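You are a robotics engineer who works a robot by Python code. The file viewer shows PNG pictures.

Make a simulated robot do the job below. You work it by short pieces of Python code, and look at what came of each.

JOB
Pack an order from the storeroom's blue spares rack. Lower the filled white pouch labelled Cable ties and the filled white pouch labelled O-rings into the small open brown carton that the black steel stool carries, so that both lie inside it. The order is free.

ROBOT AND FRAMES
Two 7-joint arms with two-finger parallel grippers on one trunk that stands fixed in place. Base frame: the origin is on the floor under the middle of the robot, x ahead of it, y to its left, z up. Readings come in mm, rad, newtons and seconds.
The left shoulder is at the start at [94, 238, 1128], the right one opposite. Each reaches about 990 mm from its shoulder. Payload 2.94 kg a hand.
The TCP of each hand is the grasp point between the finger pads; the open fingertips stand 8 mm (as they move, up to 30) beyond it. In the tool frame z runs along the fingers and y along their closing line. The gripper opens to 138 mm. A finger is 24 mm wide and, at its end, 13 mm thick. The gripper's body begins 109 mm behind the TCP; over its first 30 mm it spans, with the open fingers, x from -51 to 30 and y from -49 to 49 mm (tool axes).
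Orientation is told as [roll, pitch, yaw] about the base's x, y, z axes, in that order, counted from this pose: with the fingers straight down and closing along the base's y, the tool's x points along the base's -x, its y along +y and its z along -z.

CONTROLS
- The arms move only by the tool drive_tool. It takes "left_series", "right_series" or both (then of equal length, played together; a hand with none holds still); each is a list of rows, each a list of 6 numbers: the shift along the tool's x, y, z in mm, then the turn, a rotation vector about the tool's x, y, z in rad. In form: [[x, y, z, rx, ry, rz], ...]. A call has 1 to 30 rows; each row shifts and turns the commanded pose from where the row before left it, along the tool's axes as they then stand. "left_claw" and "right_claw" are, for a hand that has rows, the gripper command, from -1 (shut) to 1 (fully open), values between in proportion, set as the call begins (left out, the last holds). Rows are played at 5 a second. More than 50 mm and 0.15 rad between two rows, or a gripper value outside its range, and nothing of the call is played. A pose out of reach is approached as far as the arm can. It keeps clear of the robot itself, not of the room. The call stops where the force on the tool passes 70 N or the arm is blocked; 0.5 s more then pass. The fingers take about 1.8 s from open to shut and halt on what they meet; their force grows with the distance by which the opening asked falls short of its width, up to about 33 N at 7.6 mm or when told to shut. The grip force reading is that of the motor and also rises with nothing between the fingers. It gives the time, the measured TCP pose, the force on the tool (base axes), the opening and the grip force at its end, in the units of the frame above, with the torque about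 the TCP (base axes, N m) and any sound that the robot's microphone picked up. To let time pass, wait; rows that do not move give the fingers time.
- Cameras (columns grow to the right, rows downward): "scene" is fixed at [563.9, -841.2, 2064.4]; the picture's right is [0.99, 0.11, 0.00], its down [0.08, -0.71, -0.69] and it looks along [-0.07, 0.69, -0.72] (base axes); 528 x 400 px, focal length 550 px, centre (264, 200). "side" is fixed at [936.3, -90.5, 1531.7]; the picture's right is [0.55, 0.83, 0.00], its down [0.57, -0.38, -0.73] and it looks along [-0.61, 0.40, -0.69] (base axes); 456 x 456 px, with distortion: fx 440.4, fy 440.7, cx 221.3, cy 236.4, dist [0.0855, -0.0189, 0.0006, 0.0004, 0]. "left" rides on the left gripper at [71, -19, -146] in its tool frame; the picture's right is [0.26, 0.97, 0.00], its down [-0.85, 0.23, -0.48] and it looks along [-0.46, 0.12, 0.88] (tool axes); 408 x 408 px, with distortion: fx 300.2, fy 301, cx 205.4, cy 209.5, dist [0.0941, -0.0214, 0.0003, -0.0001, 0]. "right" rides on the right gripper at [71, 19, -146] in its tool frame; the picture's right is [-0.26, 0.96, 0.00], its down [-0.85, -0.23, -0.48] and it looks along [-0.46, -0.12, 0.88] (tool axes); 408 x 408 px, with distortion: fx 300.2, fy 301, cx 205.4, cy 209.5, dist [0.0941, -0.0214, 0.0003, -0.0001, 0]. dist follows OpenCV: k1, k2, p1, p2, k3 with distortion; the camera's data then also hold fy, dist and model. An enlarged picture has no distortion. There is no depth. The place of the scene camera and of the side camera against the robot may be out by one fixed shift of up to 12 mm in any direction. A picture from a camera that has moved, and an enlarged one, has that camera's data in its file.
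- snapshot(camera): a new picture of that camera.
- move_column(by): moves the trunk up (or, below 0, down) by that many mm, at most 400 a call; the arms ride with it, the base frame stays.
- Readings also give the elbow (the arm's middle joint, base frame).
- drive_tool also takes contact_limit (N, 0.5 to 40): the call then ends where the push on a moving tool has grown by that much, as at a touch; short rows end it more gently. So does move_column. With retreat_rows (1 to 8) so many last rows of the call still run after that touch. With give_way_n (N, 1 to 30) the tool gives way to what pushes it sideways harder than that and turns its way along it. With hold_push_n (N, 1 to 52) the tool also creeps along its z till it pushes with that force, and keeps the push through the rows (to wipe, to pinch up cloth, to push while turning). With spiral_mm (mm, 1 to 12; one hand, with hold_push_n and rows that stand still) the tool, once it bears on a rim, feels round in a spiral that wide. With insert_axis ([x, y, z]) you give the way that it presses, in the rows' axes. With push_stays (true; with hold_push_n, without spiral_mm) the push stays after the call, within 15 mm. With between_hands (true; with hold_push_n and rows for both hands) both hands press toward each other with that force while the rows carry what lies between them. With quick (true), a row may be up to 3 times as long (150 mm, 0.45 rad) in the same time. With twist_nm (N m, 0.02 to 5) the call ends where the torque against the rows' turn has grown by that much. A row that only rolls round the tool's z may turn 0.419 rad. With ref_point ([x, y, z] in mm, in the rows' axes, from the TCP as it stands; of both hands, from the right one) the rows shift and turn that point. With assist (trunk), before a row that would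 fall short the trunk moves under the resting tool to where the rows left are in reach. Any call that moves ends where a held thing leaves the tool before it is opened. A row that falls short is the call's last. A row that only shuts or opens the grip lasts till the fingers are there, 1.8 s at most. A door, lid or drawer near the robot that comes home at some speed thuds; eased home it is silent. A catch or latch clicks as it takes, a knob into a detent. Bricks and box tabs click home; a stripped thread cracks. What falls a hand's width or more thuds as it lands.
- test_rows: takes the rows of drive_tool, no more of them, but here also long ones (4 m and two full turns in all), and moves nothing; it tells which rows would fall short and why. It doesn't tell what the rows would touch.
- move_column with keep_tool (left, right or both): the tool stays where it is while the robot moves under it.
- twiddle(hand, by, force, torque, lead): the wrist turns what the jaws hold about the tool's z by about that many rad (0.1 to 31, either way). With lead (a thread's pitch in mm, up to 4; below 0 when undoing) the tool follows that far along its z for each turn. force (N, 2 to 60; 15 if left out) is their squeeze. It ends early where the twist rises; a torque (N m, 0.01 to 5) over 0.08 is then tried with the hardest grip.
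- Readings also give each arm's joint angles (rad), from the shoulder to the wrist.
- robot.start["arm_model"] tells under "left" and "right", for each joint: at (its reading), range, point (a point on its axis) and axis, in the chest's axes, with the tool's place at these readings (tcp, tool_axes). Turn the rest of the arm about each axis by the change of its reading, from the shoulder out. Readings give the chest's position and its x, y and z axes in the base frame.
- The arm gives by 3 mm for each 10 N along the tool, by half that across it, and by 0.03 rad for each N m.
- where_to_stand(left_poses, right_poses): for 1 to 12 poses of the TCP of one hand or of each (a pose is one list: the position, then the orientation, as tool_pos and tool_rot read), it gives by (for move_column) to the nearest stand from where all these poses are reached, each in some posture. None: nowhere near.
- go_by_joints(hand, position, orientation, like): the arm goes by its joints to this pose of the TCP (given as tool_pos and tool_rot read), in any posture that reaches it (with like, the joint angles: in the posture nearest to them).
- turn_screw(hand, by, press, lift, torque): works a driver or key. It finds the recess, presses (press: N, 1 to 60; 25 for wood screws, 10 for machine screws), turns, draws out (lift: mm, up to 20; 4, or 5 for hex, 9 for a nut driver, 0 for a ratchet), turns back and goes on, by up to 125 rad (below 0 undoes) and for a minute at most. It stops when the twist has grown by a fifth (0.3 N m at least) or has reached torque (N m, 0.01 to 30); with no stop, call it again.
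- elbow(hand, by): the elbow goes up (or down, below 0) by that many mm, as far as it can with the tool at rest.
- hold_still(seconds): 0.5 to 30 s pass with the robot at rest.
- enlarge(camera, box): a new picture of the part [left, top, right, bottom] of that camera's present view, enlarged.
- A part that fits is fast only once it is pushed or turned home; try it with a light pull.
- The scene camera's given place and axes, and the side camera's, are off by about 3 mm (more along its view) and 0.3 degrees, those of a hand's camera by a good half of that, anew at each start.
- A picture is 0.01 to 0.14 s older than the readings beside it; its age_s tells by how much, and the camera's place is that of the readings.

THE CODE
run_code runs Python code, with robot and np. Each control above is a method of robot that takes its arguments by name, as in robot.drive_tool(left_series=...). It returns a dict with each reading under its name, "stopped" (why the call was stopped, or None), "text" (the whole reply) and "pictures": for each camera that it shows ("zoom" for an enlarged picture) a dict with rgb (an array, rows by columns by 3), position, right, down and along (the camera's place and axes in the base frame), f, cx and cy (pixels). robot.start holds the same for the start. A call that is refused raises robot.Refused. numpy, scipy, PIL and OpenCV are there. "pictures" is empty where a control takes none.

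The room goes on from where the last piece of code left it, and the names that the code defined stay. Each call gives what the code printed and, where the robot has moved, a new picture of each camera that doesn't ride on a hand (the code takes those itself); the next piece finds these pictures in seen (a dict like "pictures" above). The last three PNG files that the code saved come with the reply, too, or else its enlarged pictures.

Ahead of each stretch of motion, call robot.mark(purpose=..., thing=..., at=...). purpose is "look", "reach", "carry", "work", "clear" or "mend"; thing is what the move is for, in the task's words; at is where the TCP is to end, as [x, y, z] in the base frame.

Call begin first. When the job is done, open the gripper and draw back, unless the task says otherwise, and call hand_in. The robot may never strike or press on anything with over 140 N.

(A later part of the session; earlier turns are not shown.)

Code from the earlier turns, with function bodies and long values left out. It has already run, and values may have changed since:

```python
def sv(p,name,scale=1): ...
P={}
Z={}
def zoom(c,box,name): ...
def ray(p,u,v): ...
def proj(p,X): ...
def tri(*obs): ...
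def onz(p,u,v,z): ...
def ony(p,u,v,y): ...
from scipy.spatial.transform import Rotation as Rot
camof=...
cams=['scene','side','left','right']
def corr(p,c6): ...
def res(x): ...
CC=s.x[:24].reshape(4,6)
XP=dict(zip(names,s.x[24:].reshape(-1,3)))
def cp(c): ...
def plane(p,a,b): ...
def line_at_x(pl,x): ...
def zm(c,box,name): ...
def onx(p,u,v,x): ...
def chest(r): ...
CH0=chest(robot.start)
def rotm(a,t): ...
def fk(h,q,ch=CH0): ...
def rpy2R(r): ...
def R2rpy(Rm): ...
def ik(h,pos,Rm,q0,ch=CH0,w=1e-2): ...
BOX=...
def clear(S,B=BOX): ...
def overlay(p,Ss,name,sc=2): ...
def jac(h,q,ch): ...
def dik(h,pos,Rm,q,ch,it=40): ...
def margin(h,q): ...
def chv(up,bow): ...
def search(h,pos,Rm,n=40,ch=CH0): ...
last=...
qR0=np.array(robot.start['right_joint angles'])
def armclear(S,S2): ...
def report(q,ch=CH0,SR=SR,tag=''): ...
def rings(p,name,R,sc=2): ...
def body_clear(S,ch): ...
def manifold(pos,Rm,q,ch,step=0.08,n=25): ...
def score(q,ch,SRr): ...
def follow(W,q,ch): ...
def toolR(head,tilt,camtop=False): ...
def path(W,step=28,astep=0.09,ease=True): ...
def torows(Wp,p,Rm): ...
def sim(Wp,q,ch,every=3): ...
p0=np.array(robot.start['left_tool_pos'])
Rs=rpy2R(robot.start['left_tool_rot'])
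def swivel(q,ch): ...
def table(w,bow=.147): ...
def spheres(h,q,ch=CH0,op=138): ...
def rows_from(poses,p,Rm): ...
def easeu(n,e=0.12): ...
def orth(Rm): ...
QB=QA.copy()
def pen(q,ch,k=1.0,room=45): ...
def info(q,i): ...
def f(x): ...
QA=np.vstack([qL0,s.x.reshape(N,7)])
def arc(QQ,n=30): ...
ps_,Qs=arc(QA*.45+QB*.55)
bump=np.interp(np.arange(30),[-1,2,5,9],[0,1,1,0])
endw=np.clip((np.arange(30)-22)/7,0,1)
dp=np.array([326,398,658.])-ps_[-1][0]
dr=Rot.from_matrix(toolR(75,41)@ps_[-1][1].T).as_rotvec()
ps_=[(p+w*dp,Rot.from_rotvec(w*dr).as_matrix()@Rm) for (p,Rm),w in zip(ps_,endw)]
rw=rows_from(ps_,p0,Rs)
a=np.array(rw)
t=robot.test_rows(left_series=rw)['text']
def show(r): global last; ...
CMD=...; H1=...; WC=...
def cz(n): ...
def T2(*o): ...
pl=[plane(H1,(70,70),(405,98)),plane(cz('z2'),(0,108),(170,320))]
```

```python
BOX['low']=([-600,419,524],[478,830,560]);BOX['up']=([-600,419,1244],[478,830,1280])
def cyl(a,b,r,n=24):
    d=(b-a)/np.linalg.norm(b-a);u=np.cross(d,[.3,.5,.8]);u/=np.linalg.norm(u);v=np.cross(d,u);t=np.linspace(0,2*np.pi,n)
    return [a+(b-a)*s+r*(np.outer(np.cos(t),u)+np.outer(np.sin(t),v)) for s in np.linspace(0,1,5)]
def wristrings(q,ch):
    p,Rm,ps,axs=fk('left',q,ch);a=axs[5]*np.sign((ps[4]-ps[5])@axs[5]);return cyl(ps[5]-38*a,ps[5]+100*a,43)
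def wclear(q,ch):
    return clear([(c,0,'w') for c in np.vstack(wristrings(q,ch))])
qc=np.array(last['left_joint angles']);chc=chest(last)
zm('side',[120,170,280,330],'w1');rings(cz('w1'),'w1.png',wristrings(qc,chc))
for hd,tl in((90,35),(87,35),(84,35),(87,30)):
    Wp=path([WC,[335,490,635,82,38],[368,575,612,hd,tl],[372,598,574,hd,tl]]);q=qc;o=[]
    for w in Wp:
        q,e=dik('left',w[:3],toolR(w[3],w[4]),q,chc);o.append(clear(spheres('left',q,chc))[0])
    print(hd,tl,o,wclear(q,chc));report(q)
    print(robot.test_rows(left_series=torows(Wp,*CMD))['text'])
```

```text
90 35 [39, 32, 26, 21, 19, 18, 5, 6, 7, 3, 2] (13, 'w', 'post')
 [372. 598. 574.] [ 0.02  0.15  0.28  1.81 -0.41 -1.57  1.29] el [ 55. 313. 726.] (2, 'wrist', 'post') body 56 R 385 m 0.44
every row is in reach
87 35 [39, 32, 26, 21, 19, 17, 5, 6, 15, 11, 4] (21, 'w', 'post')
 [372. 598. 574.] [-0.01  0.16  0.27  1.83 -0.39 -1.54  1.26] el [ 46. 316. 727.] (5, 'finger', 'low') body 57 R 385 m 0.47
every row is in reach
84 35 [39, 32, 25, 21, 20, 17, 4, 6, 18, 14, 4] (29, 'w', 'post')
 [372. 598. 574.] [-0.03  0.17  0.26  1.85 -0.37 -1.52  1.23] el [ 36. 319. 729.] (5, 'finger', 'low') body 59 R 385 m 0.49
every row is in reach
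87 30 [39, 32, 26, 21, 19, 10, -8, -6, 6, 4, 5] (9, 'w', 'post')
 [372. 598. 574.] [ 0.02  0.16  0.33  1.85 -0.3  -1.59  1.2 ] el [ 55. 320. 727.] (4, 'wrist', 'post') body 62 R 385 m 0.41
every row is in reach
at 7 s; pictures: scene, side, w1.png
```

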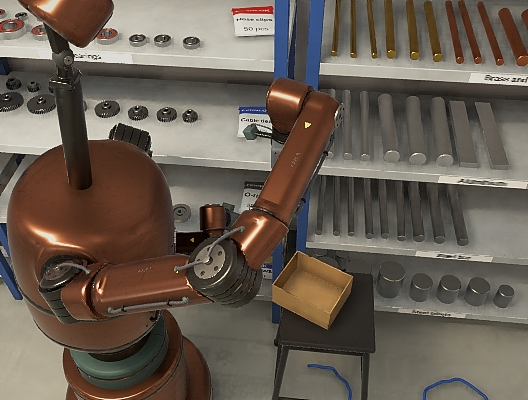

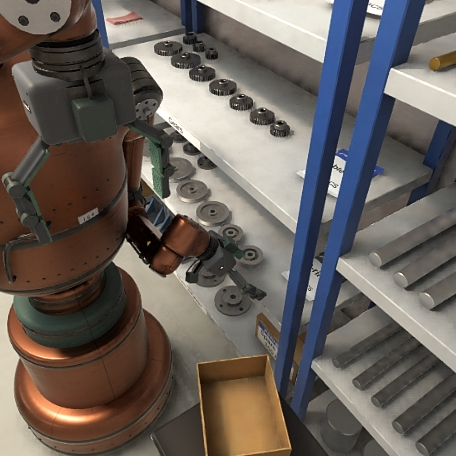

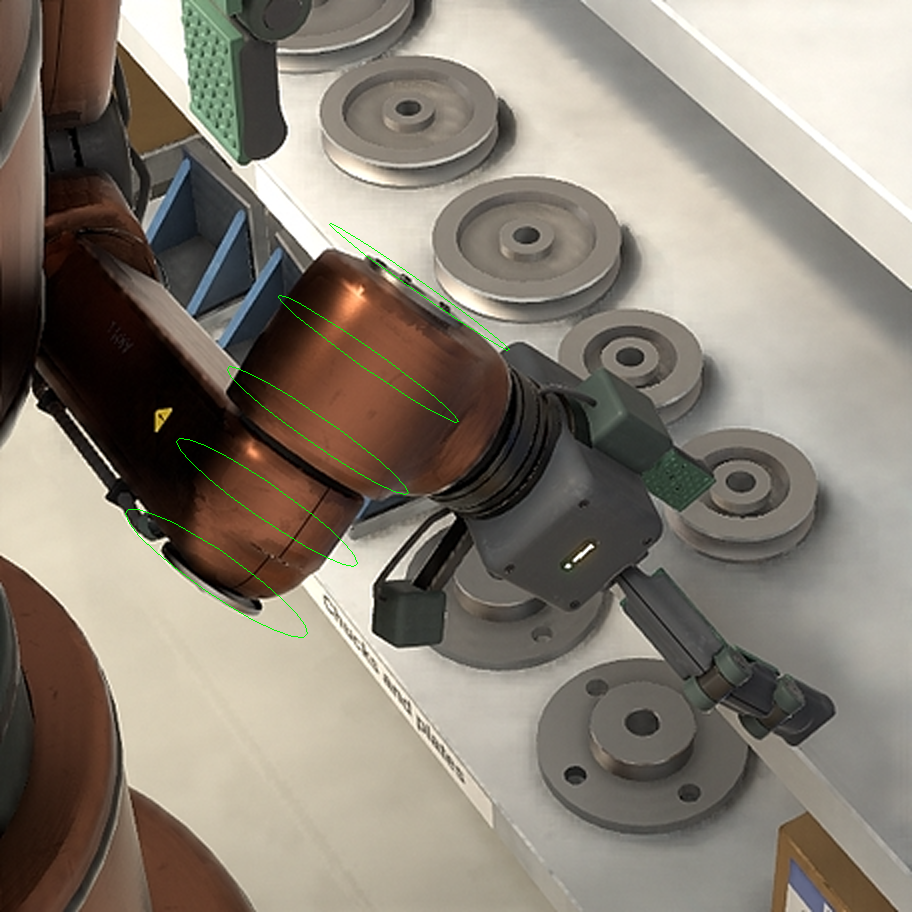

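```python
def plan(W,**k):
    Wp=path([WC]+list(W),**k);q=np.array(last['left_joint angles']);ch=chest(last);o=[]
    for w in Wp:
        q,e=dik('left',w[:3],toolR(w[3],w[4]),q,ch);S=[s for s in spheres('left',q,ch,last['left_grip_width']) if s[2]!='wrist'];o.append(min(clear(S),wclear(q,ch)))
    print(len(Wp),[(a,b[:2],c[:3]) for a,b,c in o]);report(q,ch,spheres('right',qR0,ch))
    rw=torows(Wp,*CMD);t=robot.test_rows(left_series=rw)['text'];print(t);return Wp,rw,t.startswith('every'),min(o)[0]
def go(Wp,**k):
    global WC,CMD
    r=robot.drive_tool(left_series=torows(Wp,*CMD),**k);show(r)
    WC=np.array(Wp[-1]);CMD=(WC[:3].copy(),toolR(WC[3],WC[4]));return r
Wp,rw,ok,c=plan([[326,480,625,79,42],[371,584,602,87,37]],step=22)
if ok and c>12:
    r=go(Wp,left_claw=0.9)
    H2=robot.snapshot(camera='left')['pictures']['left'];sv(H2,'a.png',2)
    zm('side',[220,190,360,330],'w2')
```

```text
12 [(40, 'fi', 'pos'), (35, 'fi', 'pos'), (32, 'fi', 'pos'), (30, 'fi', 'pos'), (30, 'fi', 'pos'), (29, 'fi', 'pos'), (27, 'fi', 'pos'), (26, 'fi', 'pos'), (35, 'fi', 'pos'), (23, 'w', 'mid'), (20, 'w', 'mid'), (20, 'w', 'mid')]
 [371. 584. 602.] [-0.02  0.16  0.23  1.92 -0.43 -1.61  1.27] el [ 41. 316. 727.] (20, 'wrist', 'post') body 56 R 385 m 0.39
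every row is in reach
stopped None
time 9.7
left_tool_pos [370.2, 585.4, 602.1]
left_tool_rot [0.002, -0.645, 1.52]
left_force [0.1, -0.1, -0.2]
left_moment [-0.02, 0.02, -0.04]
left_grip_width 130.9
left_gripper_force 0.0
left_joint angles [-0.023, 0.162, 0.227, 1.916, -0.429, -1.614, 1.274]
left_elbow [42.2, 317.2, 726.7]
chest position [52.7, 0.8, 1098.8]
{"left joints allow a turn about the tool's z of": [5.76, -1.222]}
 [369. 585. 602.] [-0.02  0.16  0.23  1.92 -0.43 -1.61  1.27] el [ 40. 317. 728.] (20, 'wrist', 'post') body 57 R 385 m 0.39
at 10 s; pictures: scene, side, a.png, w2.png
```

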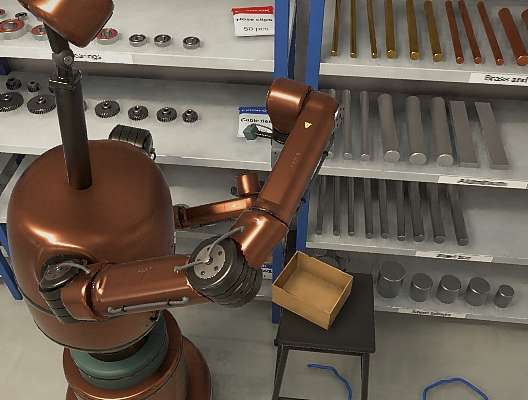

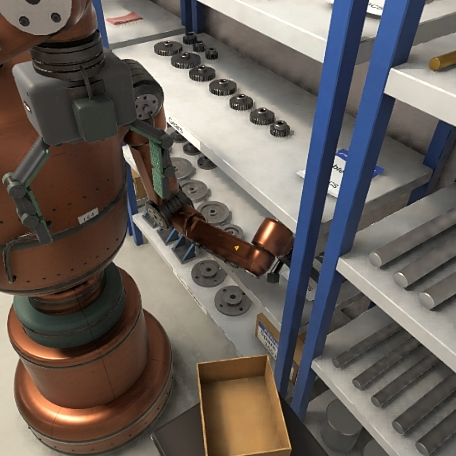

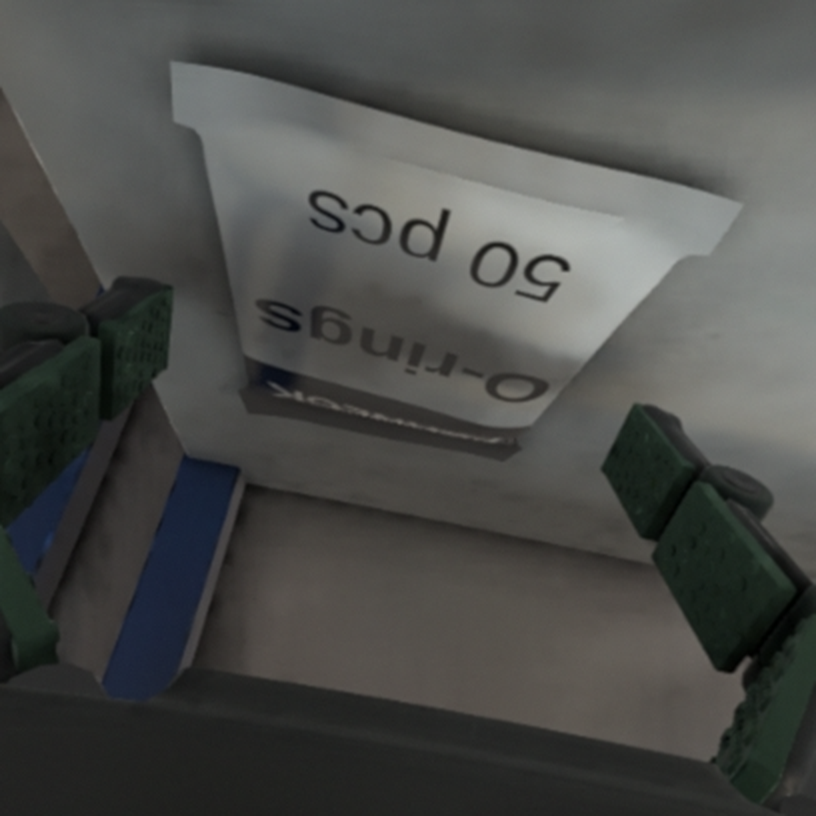

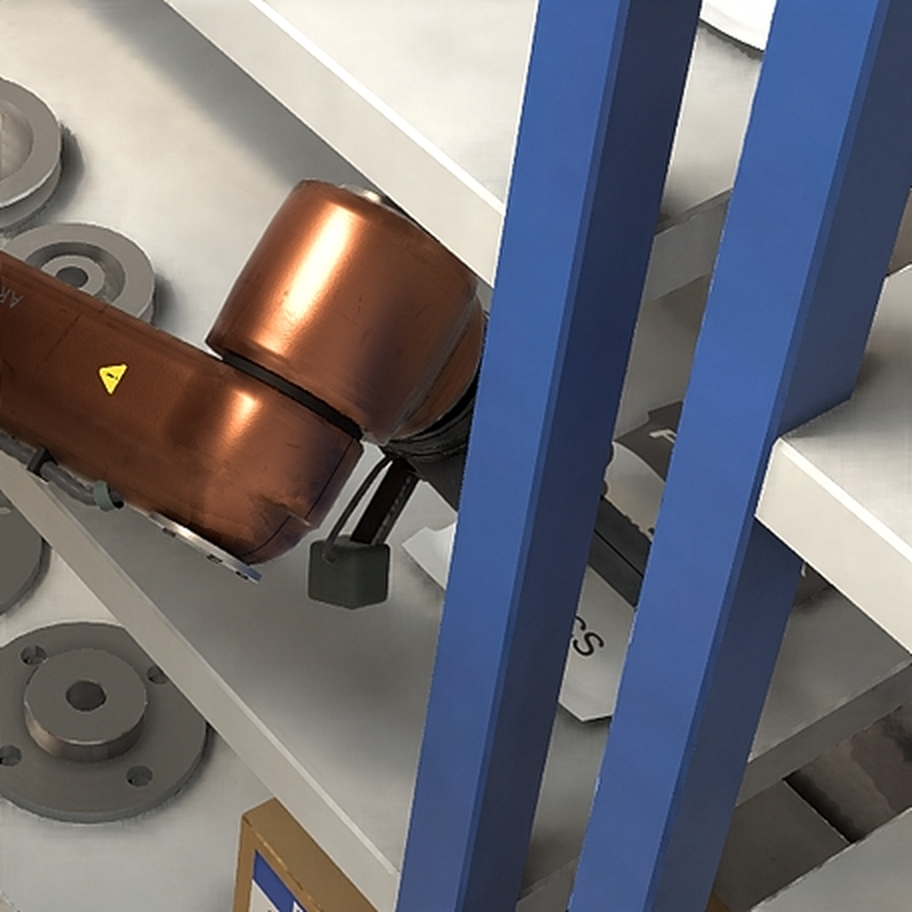

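```python
Z['H2']=H2;camof['H2']='left'
for n,a,b in[('fl',(747,276),(742,206)),('fl2',(764,317),(709,255)),('fr',(55,198),(170,61)),('fr2',(68,229),(173,121)),('bl',(720,593),(504,460)),('br',(250,536),(248,413)),('bandL',(719,528),(535,424)),('bandR',(222,448),(243,355)),('dash',(558,464),(470,372)),('5',(592,376),(553,301))]:
    print(n,T2(('h1',*a,2),('H2',*b,2)))
for z in(565,570):print(z,[onz(H2,u/2,v/2,z)[:2] for u,v in[(676,264),(600,349),(535,424),(203,145),(222,250),(243,355)]])
def intool(p,r,u,v,ax,val):
    o,d=ray(p,u,v);Rm=rpy2R(r['left_tool_rot']);o=Rm.T@(o-np.array(r['left_tool_pos']));d=Rm.T@d;return (o+d*(val-o[ax])/d[ax]).round(1)
print('tips now',intool(H2,last,173/2,286/2,0,12),intool(H2,last,637/2,403/2,0,12),intool(H2,last,167/2,368/2,0,-12),intool(H2,last,601/2,468/2,0,-12))
print('tips now',intool(H2,last,173/2,286/2,1,-65.5),intool(H2,last,637/2,403/2,1,65.5))
print('tips open',intool(P['left'],robot.start,155/2,287/2,1,-69),intool(P['left'],robot.start,651/2,413/2,1,69))
```

```text
fl (array([313.7, 529. , 570.8]), [0.7, 0.7])
fl2 (array([310.2, 545.2, 569.4]), [0.8, 0.8])
fr (array([431.6, 526.2, 574.3]), [0.2, 0.2])
fr2 (array([435.3, 542.9, 571.1]), [0.3, 0.3])
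bl (array([313.2, 695.6, 567.6]), [1.3, 1.3])
br (array([431. , 689.1, 573.2]), [0.7, 0.7])
bandL (array([314.7, 649.8, 568.8]), [0.7, 0.7])
bandR (array([431.4, 649.8, 566.5]), [0.7, 0.7])
dash (array([349.5, 616.7, 572.1]), [1.1, 1.1])
5 (array([340. , 565.9, 575.4]), [0.4, 0.4])
565 [array([313.3, 553.7]), array([313.4, 595.7]), array([312.9, 655.7]), array([432.6, 553.3]), array([433. , 590.6]), array([432.5, 651.7])]
570 [array([316.5, 548.7]), array([316.5, 588.8]), array([316.1, 646.1]), array([430.4, 548.3]), array([430.8, 583.9]), array([430.3, 642.3])]
tips now [ 12.  -66.5   5.7] [12.  62.2  7.2] [-12.  -66.8   7.1] [-12.   62.6   9.3]
tips now [ 13.3 -65.5   2.4] [ 9.7 65.5 13.3]
tips open [  8.3 -69.   11.2] [10.9 69.   4.8]
at 10 s; pictures: none, as the robot has not moved
```

```python
Wp=np.array([[371.5,591,594,87.3,36.5],[372,597,586,87.6,36],[372,600,580,88,35.5],[372,600,577,88,35.5],[372,600,575,88,35.5],[372,600,573.5,88,35.5],[372,600,572,88,35.5]])
r=go(Wp,contact_limit=3)
H3=robot.snapshot(camera='left')['pictures']['left'];sv(H3,'a.png',2)
```

```text
stopped stopped in row 7 (left hand): the force on the tool changed by as much as was asked; the commanded pose now lies on the row's line, as far along as the tool got
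time 12.1
left_tool_pos [371.6, 600.7, 575.8]
left_tool_rot [0.0, -0.62, 1.53]
left_force [-0.7, -1.1, 1.4]
left_moment [-0.04, -0.06, 0.02]
left_grip_width 131.0
left_gripper_force 0.1
left_joint angles [-0.012, 0.173, 0.26, 1.834, -0.389, -1.552, 1.285]
left_elbow [42.4, 318.9, 728.9]
chest position [52.6, 0.6, 1098.8]
{"left joints allow a turn about the tool's z of": [5.76, -1.396], 'stopped in row 7 (left hand)': "the force on the tool changed by as much as was asked; the commanded pose now lies on the row's line, as far along as the tool got"}
 [371. 600. 576.] [-0.01  0.17  0.26  1.83 -0.39 -1.55  1.28] el [ 44. 322. 728.] (7, 'finger', 'low') body 62 R 385 m 0.46
at 12 s; pictures: scene, side, a.png
```

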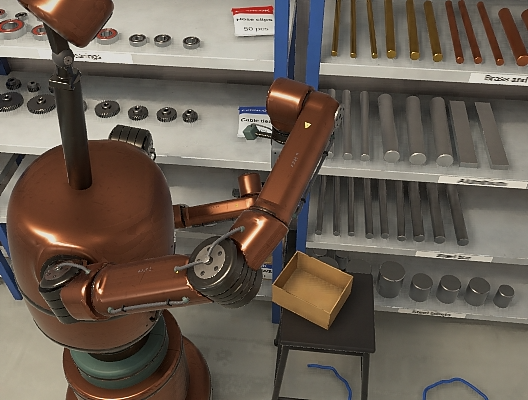

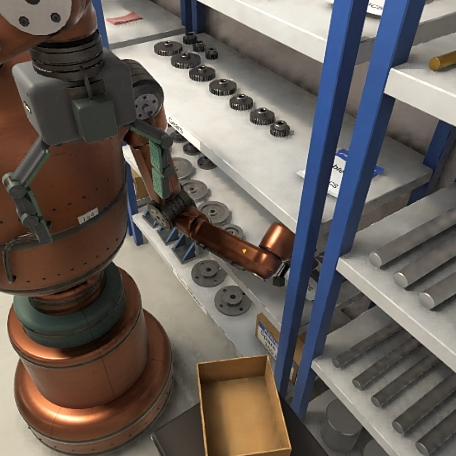

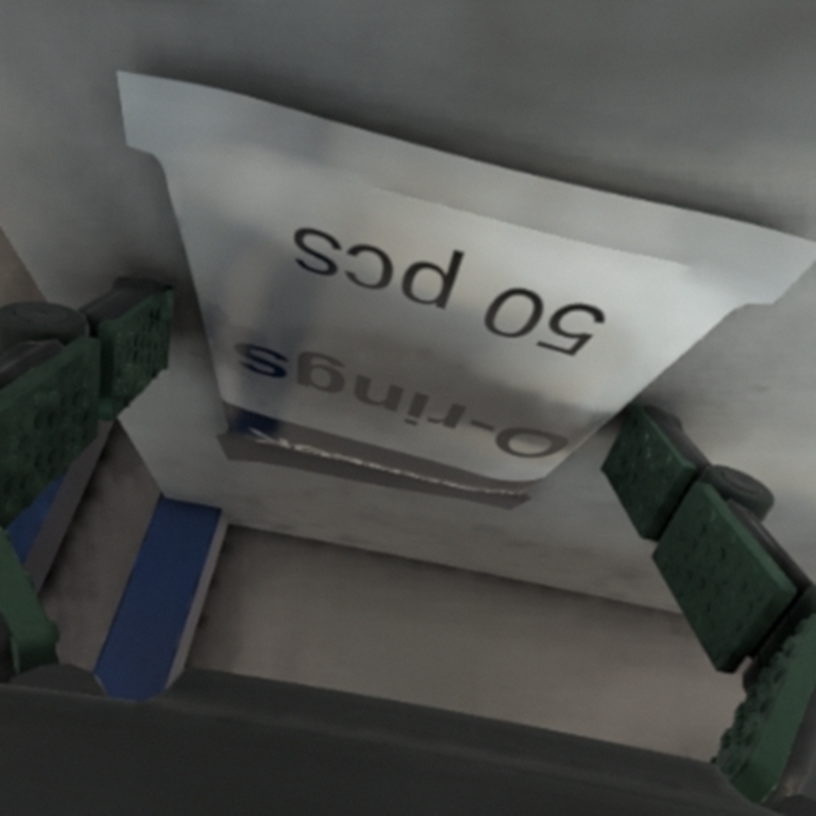

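```python
WC=np.array([372,600,575.3,88,35.5]);CMD=(WC[:3].copy(),toolR(88,35.5))
def along(ds):
    z=CMD[1][:,2];return np.array([np.r_[WC[:3]+z*d,WC[3:]] for d in ds])
claw=lambda w:w/69-1
r=go(along([-5,-8,-9,-9,-9]),left_claw=claw(96))
H4=robot.snapshot(camera='left')['pictures']['left'];sv(H4,'a.png',2)
zm('side',[265,240,355,320],'w3');
```

```text
stopped None
time 13.1
left_tool_pos [372.0, 595.0, 585.1]
left_tool_rot [0.001, -0.622, 1.532]
left_force [-0.1, 0.5, 4.4]
left_moment [0.05, -0.03, 0.0]
left_grip_width 96.4
left_gripper_force 0.7
left_joint angles [-0.01, 0.168, 0.258, 1.862, -0.396, -1.578, 1.274]
left_elbow [43.0, 318.5, 730.0]
chest position [52.5, 0.5, 1098.8]
{'left_mean force': [-1.02, 0.35, 3.97], 'right_mean force': [-0.38, 0.2, -0.11], "left joints allow a turn about the tool's z of": [5.76, -1.396]}
 [371. 596. 586.] [-0.01  0.17  0.26  1.86 -0.4  -1.58  1.27] el [ 44. 320. 728.] (11, 'wrist', 'post') body 60 R 385 m 0.43
at 14 s; pictures: scene, side, a.png, w3.png
```

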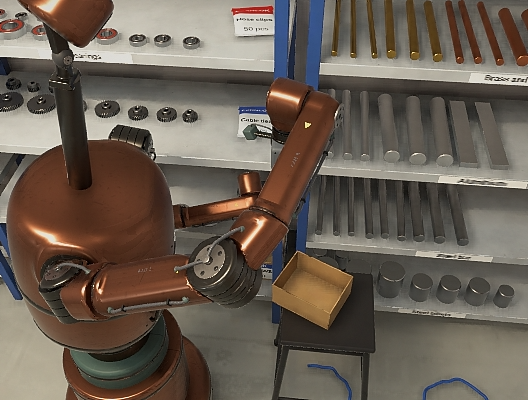

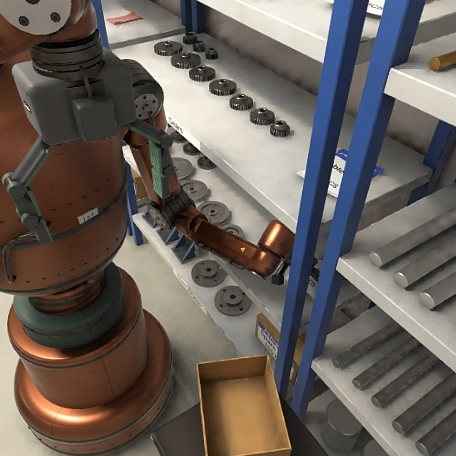

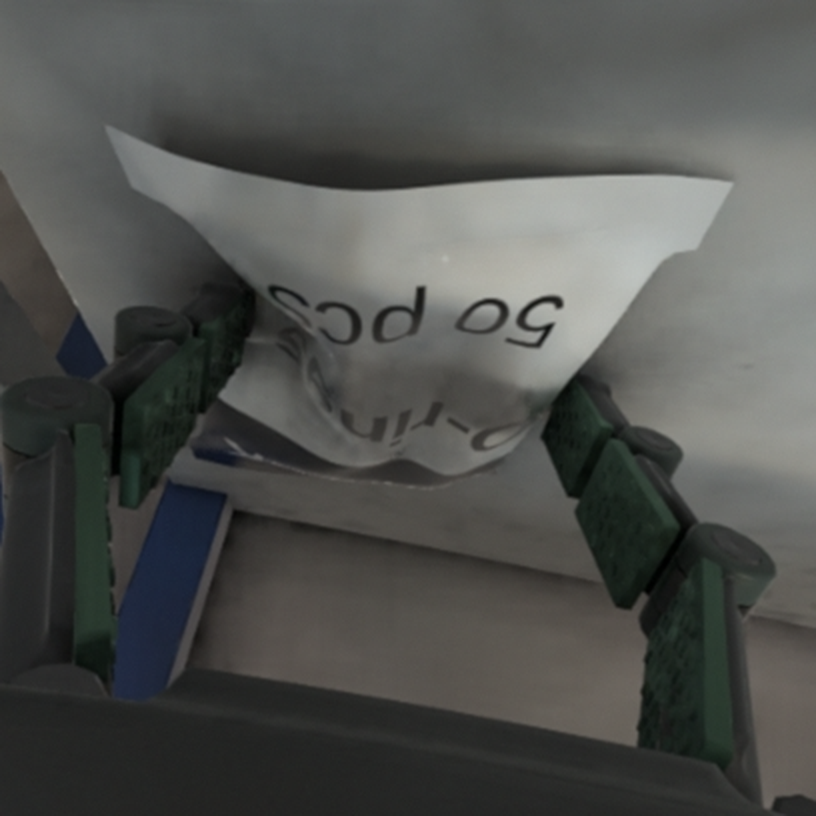

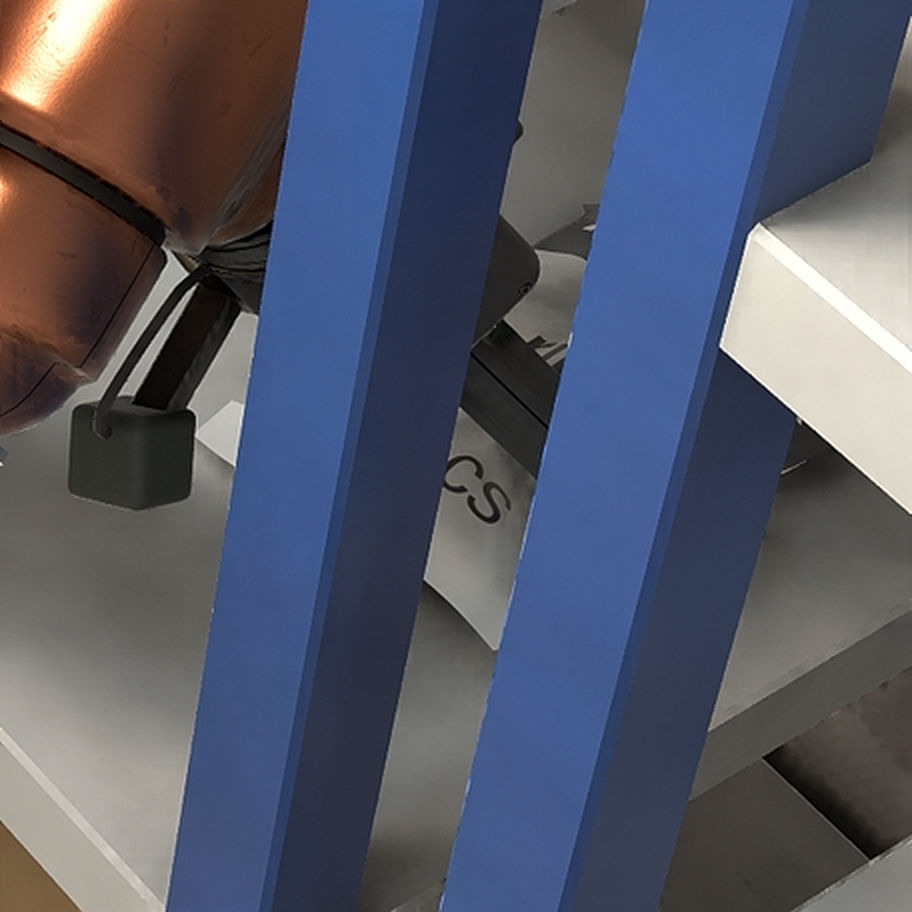

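```python
r=go(along([-4,-7,-8.5,-8.5,-8.5]),left_claw=claw(42))
H5=robot.snapshot(camera='left')['pictures']['left'];sv(H5,'a.png',2)
zm('side',[265,240,355,320],'w3');
```

```text
stopped None
time 18.9
left_tool_pos [370.9, 589.4, 591.2]
left_tool_rot [0.001, -0.619, 1.533]
left_force [0.9, -0.5, 1.6]
left_moment [-0.01, 0.01, 0.03]
left_grip_width 40.5
left_gripper_force 0.3
left_joint angles [-0.009, 0.161, 0.253, 1.883, -0.403, -1.597, 1.269]
left_elbow [45.9, 316.5, 728.6]
chest position [52.7, 0.6, 1098.8]
{'left_mean force': [0.05, -0.48, 1.36], 'right_mean force': [0.17, 0.27, -0.31], "left joints allow a turn about the tool's z of": [5.76, -1.222]}
 [371. 590. 591.] [-0.01  0.16  0.25  1.88 -0.4  -1.6   1.27] el [ 45. 317. 727.] (13, 'wrist', 'post') body 58 R 385 m 0.41
at 19 s; pictures: scene, side, a.png, w3.png
```

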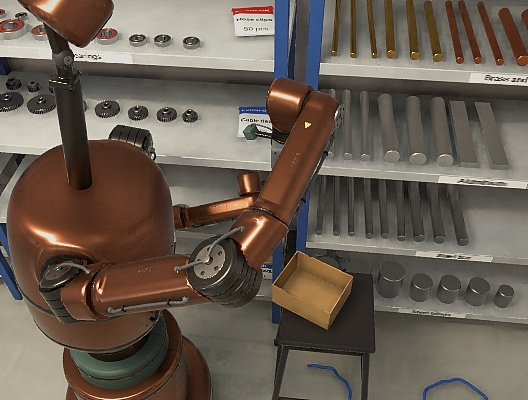

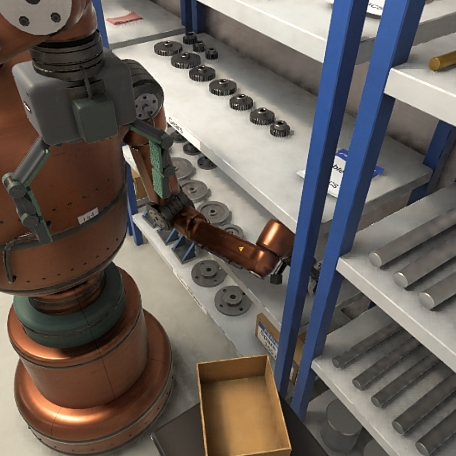

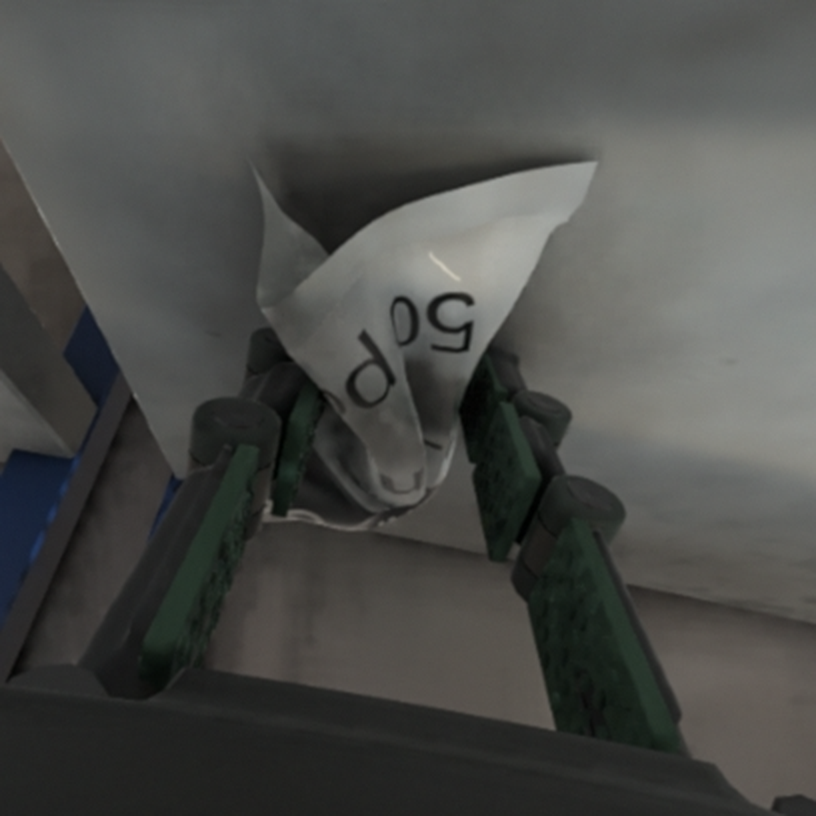

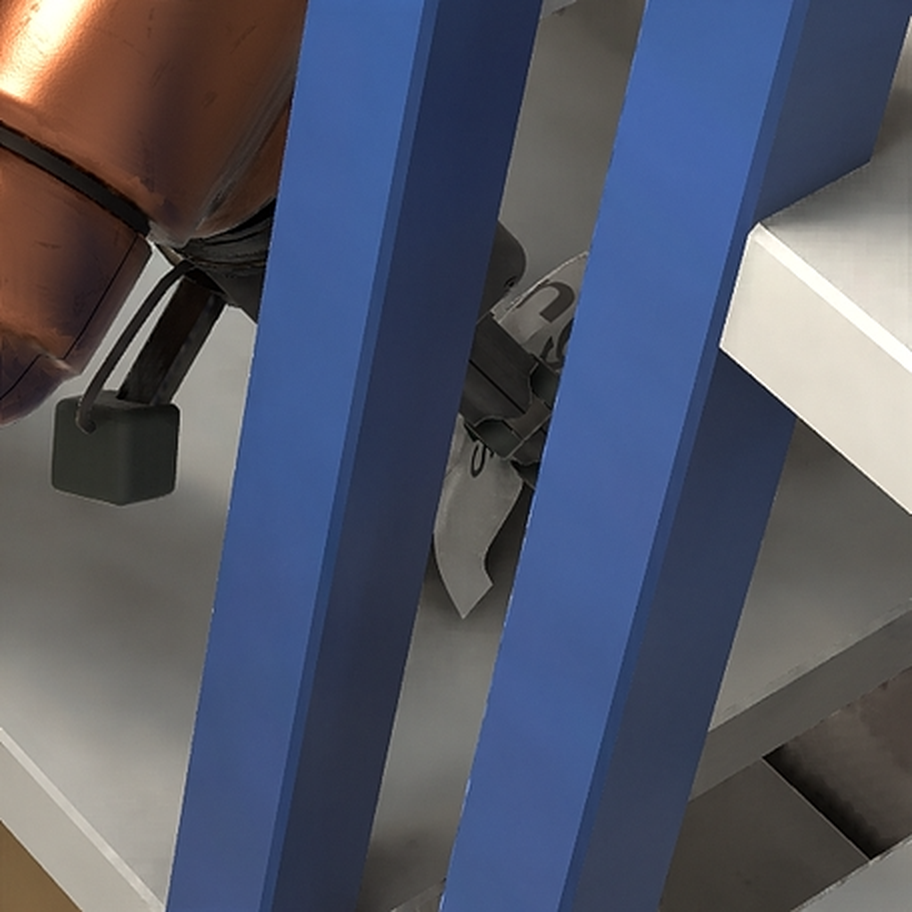

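```python
r=go(along([0,0,0]),left_claw=-1)
H6=robot.snapshot(camera='left')['pictures']['left'];sv(H6,'a.png',2)
```

```text
stopped None
time 20.9
left_tool_pos [370.6, 590.7, 592.2]
left_tool_rot [0.001, -0.617, 1.533]
left_force [-0.8, 0.7, 5.3]
left_moment [0.06, 0.02, 0.02]
left_grip_width 10.0
left_gripper_force 28.5
left_joint angles [-0.009, 0.161, 0.257, 1.885, -0.401, -1.599, 1.267]
left_elbow [45.9, 316.5, 728.6]
chest position [52.5, 0.4, 1098.8]
{'left_mean force': [-0.21, 0.06, 2.9], 'right_mean force': [-0.06, 0.12, 0.02], "left joints allow a turn about the tool's z of": [5.76, -1.222]}
 [370. 591. 592.] [-0.01  0.16  0.26  1.88 -0.4  -1.6   1.27] el [ 45. 317. 728.] (13, 'wrist', 'post') body 58 R 385 m 0.41
at 21 s; pictures: scene, side, a.png
```

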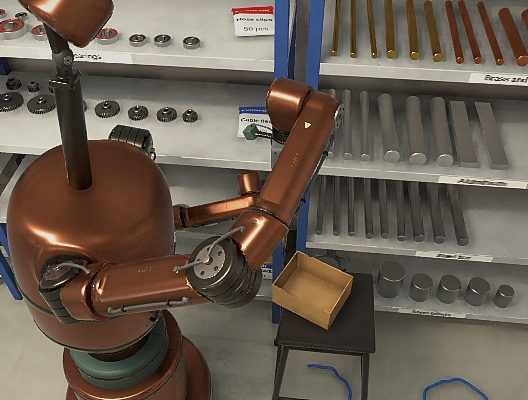

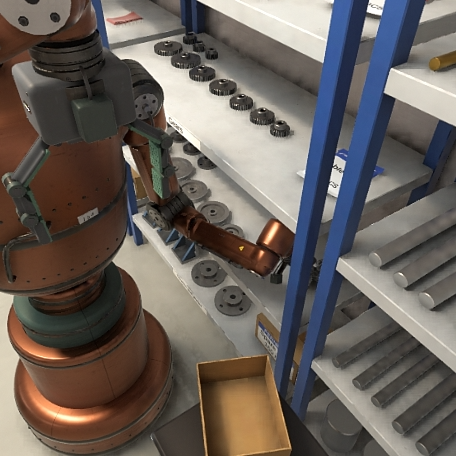

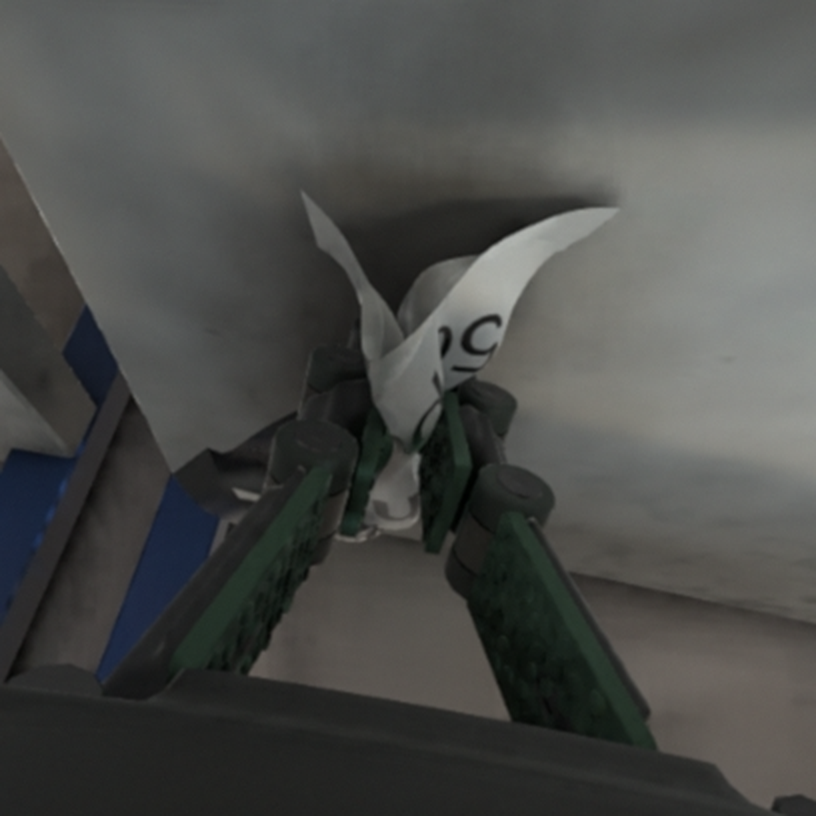

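```python
def pouchS(w):
    Rm=toolR(w[3],w[4]);Rg=toolR(90,35.5);S=[]
    for dy in(-55,20,95):
        for dx in(-45,45):S.append((w[:3]+Rm@Rg.T@np.array([dx,dy,-17]),14,'pouch'))
    return S
def plan(W,held=False,**k):
    Wp=path([WC]+list(W),**k);q=np.array(last['left_joint angles']);ch=chest(last);o=[];mm=[]
    for w in Wp:
        q,e=dik('left',w[:3],toolR(w[3],w[4]),q,ch);S=[s for s in spheres('left',q,ch,last['left_grip_width']) if s[2]!='wrist']
        if held:S+=pouchS(w)
        o.append(min(clear(S),wclear(q,ch)));mm.append(margin('left',q))
    print(len(Wp),' '.join('%d%s/%s'%(a,b[:2],c[:3]) for a,b,c in o),'margin',min(mm));report(q,ch,spheres('right',qR0,ch))
    rw=torows(Wp,*CMD);t=robot.test_rows(left_series=rw[:30])['text'];print(t);return Wp,rw,t.startswith('every'),min(o)[0]
CCEN=(XP['A']+XP['B']+XP['C']+XP['D'])/4;print(CCEN)
Wp,rw,ok,c=plan([[366,570,611,86,39.5],[335,480,635,79,42],[325,385,670,68,42],[355,315,722,48,40],[455,250,752,14,36],[577,184,750,-25.4,30]],held=True,step=28,astep=.11)
```

```text
[593.48119045 176.51407713 659.82954428]
28 3po/low 10po/low 18po/low 23po/low 28po/low 33po/low 40po/low 49po/low 54po/pos 34po/pos 23po/pos 9po/pos 15po/pos 41po/pos 19po/pos 16po/pos 33po/pos 52po/pos 61po/car 61po/car 60po/car 58po/car 56po/car 55po/car 53po/car 52po/car 51po/car 50po/car margin 0.0
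 [577. 184. 750.] [ 0.38  0.23 -0.23  2.23  0.32 -1.83  0.1 ] el [199. 316. 746.] (75, 'upper', 'mid') body 93 R 183 m 0.17
left hand would fall short: row 17 (row 17: the arm would meet the robot's body; short by 8.0 mm and 0.035 rad; another posture of the arm reaches the last pose; with assist the robot looks for a place from which the rows are in reach)
at 25 s; pictures: scene, side
```

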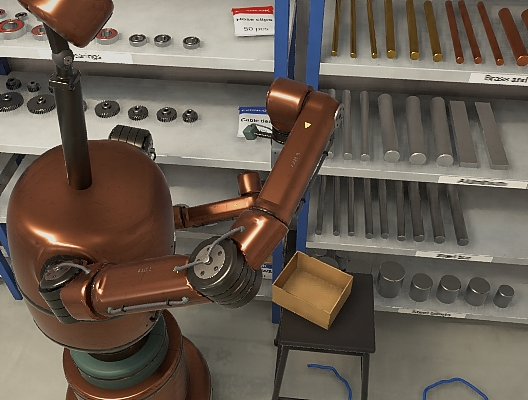

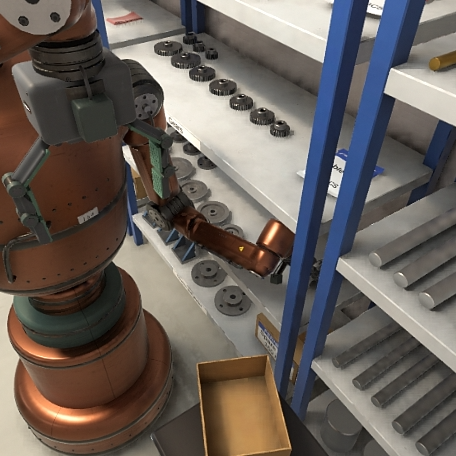

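```python
Wp,rw,ok,c=plan([[366,570,611,87,39.5],[340,480,630,87,42],[325,385,638,84,42],[335,312,642,68,40]],held=True,step=26,astep=.11)
W2=path([Wp[-1],[380,270,642,42,37],[470,225,642,10,34],[577,184,640,-25.4,30]],step=45,astep=.2)
print(len(Wp),len(W2),robot.test_rows(left_series=torows(np.r_[Wp,W2],*CMD))['text'])
print([clear(pouchS(w+[0,0,110,0,0])) for w in W2])
q=sim(np.r_[Wp,W2],np.array(last['left_joint angles']),chest(last),2)
```

```text
14 4po/low 14po/low 21po/low 26po/low 30po/low 33po/low 36po/low 46po/low 48po/low 50po/low 44po/pos 32po/pos 25po/pos 26po/pos margin 0.27
 [335. 312. 642.] [-0.3  -0.1  -0.46  2.18 -0.95 -1.66  1.31] el [-61. 196. 748.] (53, 'finger', 'carton') body -41 R 361 m 0.3
every row is in reach
14 10 every row is in reach
[(29, 'pouch', 'post'), (55, 'pouch', 'post'), (34, 'pouch', 'post'), (51, 'pouch', 'post'), (60, 'pouch', 'carton'), (59, 'pouch', 'carton'), (56, 'pouch', 'carton'), (54, 'pouch', 'carton'), (51, 'pouch', 'carton'), (50, 'pouch', 'carton')]
0 e0 [370. 585. 596.] [-0.02  0.15  0.23  1.9  -0.44 -1.6   1.28] el [ 42. 313. 727.] (18, 'wrist', 'post') body 55 R 385 m 0.41
2 e0 [361. 554. 617.] [-0.06  0.11  0.15  1.98 -0.55 -1.63  1.3 ] el [ 26. 294. 726.] (26, 'wrist', 'mid') body 38 R 386 m 0.37
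4 e0 [347. 506. 627.] [-0.11  0.03  0.05  2.05 -0.67 -1.67  1.33] el [  8. 264. 726.] (7, 'finger', 'post') body 14 R 386 m 0.34
6 e0 [335. 458. 632.] [-0.15 -0.03 -0.05  2.1  -0.78 -1.7   1.36] el [ -6. 235. 729.] (16, 'finger', 'post') body -6 R 385 m 0.3
8 e0 [327. 410. 636.] [-0.2  -0.09 -0.17  2.13 -0.87 -1.72  1.38] el [-22. 209. 735.] (32, 'finger', 'post') body -22 R 370 m 0.29
10 e0 [326. 361. 640.] [-0.24 -0.13 -0.3   2.14 -0.95 -1.71  1.39] el [-37. 191. 741.] (62, 'finger', 'carton') body -32 R 360 m 0.27
12 e0 [333. 320. 642.] [-0.3  -0.11 -0.43  2.17 -0.95 -1.67  1.33] el [-58. 194. 747.] (54, 'finger', 'carton') body -37 R 360 m 0.29
14 e0 [341. 305. 642.] [-0.31 -0.08 -0.48  2.2  -0.92 -1.63  1.27] el [-65. 203. 749.] (50, 'finger', 'carton') body -43 R 362 m 0.32
16 e0 [378. 272. 642.] [-0.28  0.03 -0.54  2.25 -0.75 -1.55  1.05] el [-60. 243. 744.] (29, 'finger', 'carton') body -37 R 360 m 0.26
18 e0 [436. 240. 642.] [-0.15  0.15 -0.53  2.27 -0.47 -1.51  0.79] el [-15. 289. 733.] (-5, 'finger', 'carton') body 3 R 341 m 0.25
20 e0 [501. 212. 642.] [ 0.03  0.28 -0.47  2.22 -0.11 -1.49  0.54] el [ 57. 338. 731.] (-12, 'finger', 'carton') body 69 R 315 m 0.29
22 e0 [563. 189. 640.] [ 0.22  0.4  -0.43  2.1   0.27 -1.45  0.28] el [137. 378. 748.] (-12, 'finger', 'carton') body 123 R 295 m 0.41
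23 e0 [577. 184. 640.] [ 0.27  0.42 -0.43  2.06  0.34 -1.44  0.22] el [156. 384. 754.] (-12, 'finger', 'carton') body 133 R 290 m 0.45
at 29 s; pictures: scene, side
```

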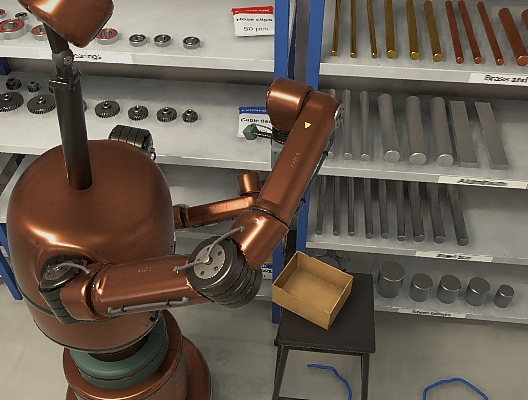

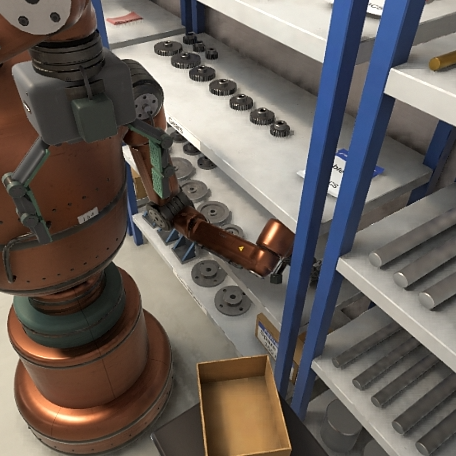

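```python
Wp=path([WC,[366,570,611,87,39.5],[340,480,630,87,42],[325,385,645,84,43],[335,310,668,69,44]],step=24,astep=.11)
robot.mark(purpose='carry',thing='white pouch labelled O-rings',at=[580,183,608])
r=go(Wp)
H7=robot.snapshot(camera='left')['pictures']['left'];sv(H7,'a.png',2)
zm('side',[140,210,280,350],'w4');
```

```text
stopped None
time 32.5
left_tool_pos [335.4, 310.3, 670.0]
left_tool_rot [0.0, -0.767, 1.207]
left_force [0.2, 0.0, -0.5]
left_moment [-0.04, -0.01, 0.1]
left_grip_width 9.4
left_gripper_force 24.8
left_joint angles [-0.274, -0.065, -0.513, 2.199, -1.016, -1.735, 1.339]
left_elbow [-51.7, 208.2, 744.8]
chest position [52.5, 0.5, 1099.3]
{"left joints allow a turn about the tool's z of": [4.538, 0.0]}
 [334. 311. 669.] [-0.27 -0.06 -0.51  2.2  -1.02 -1.74  1.34] el [-53. 208. 744.] (54, 'finger', 'carton') body -44 R 348 m 0.27
at 33 s; pictures: scene, side, a.png, w4.png
```

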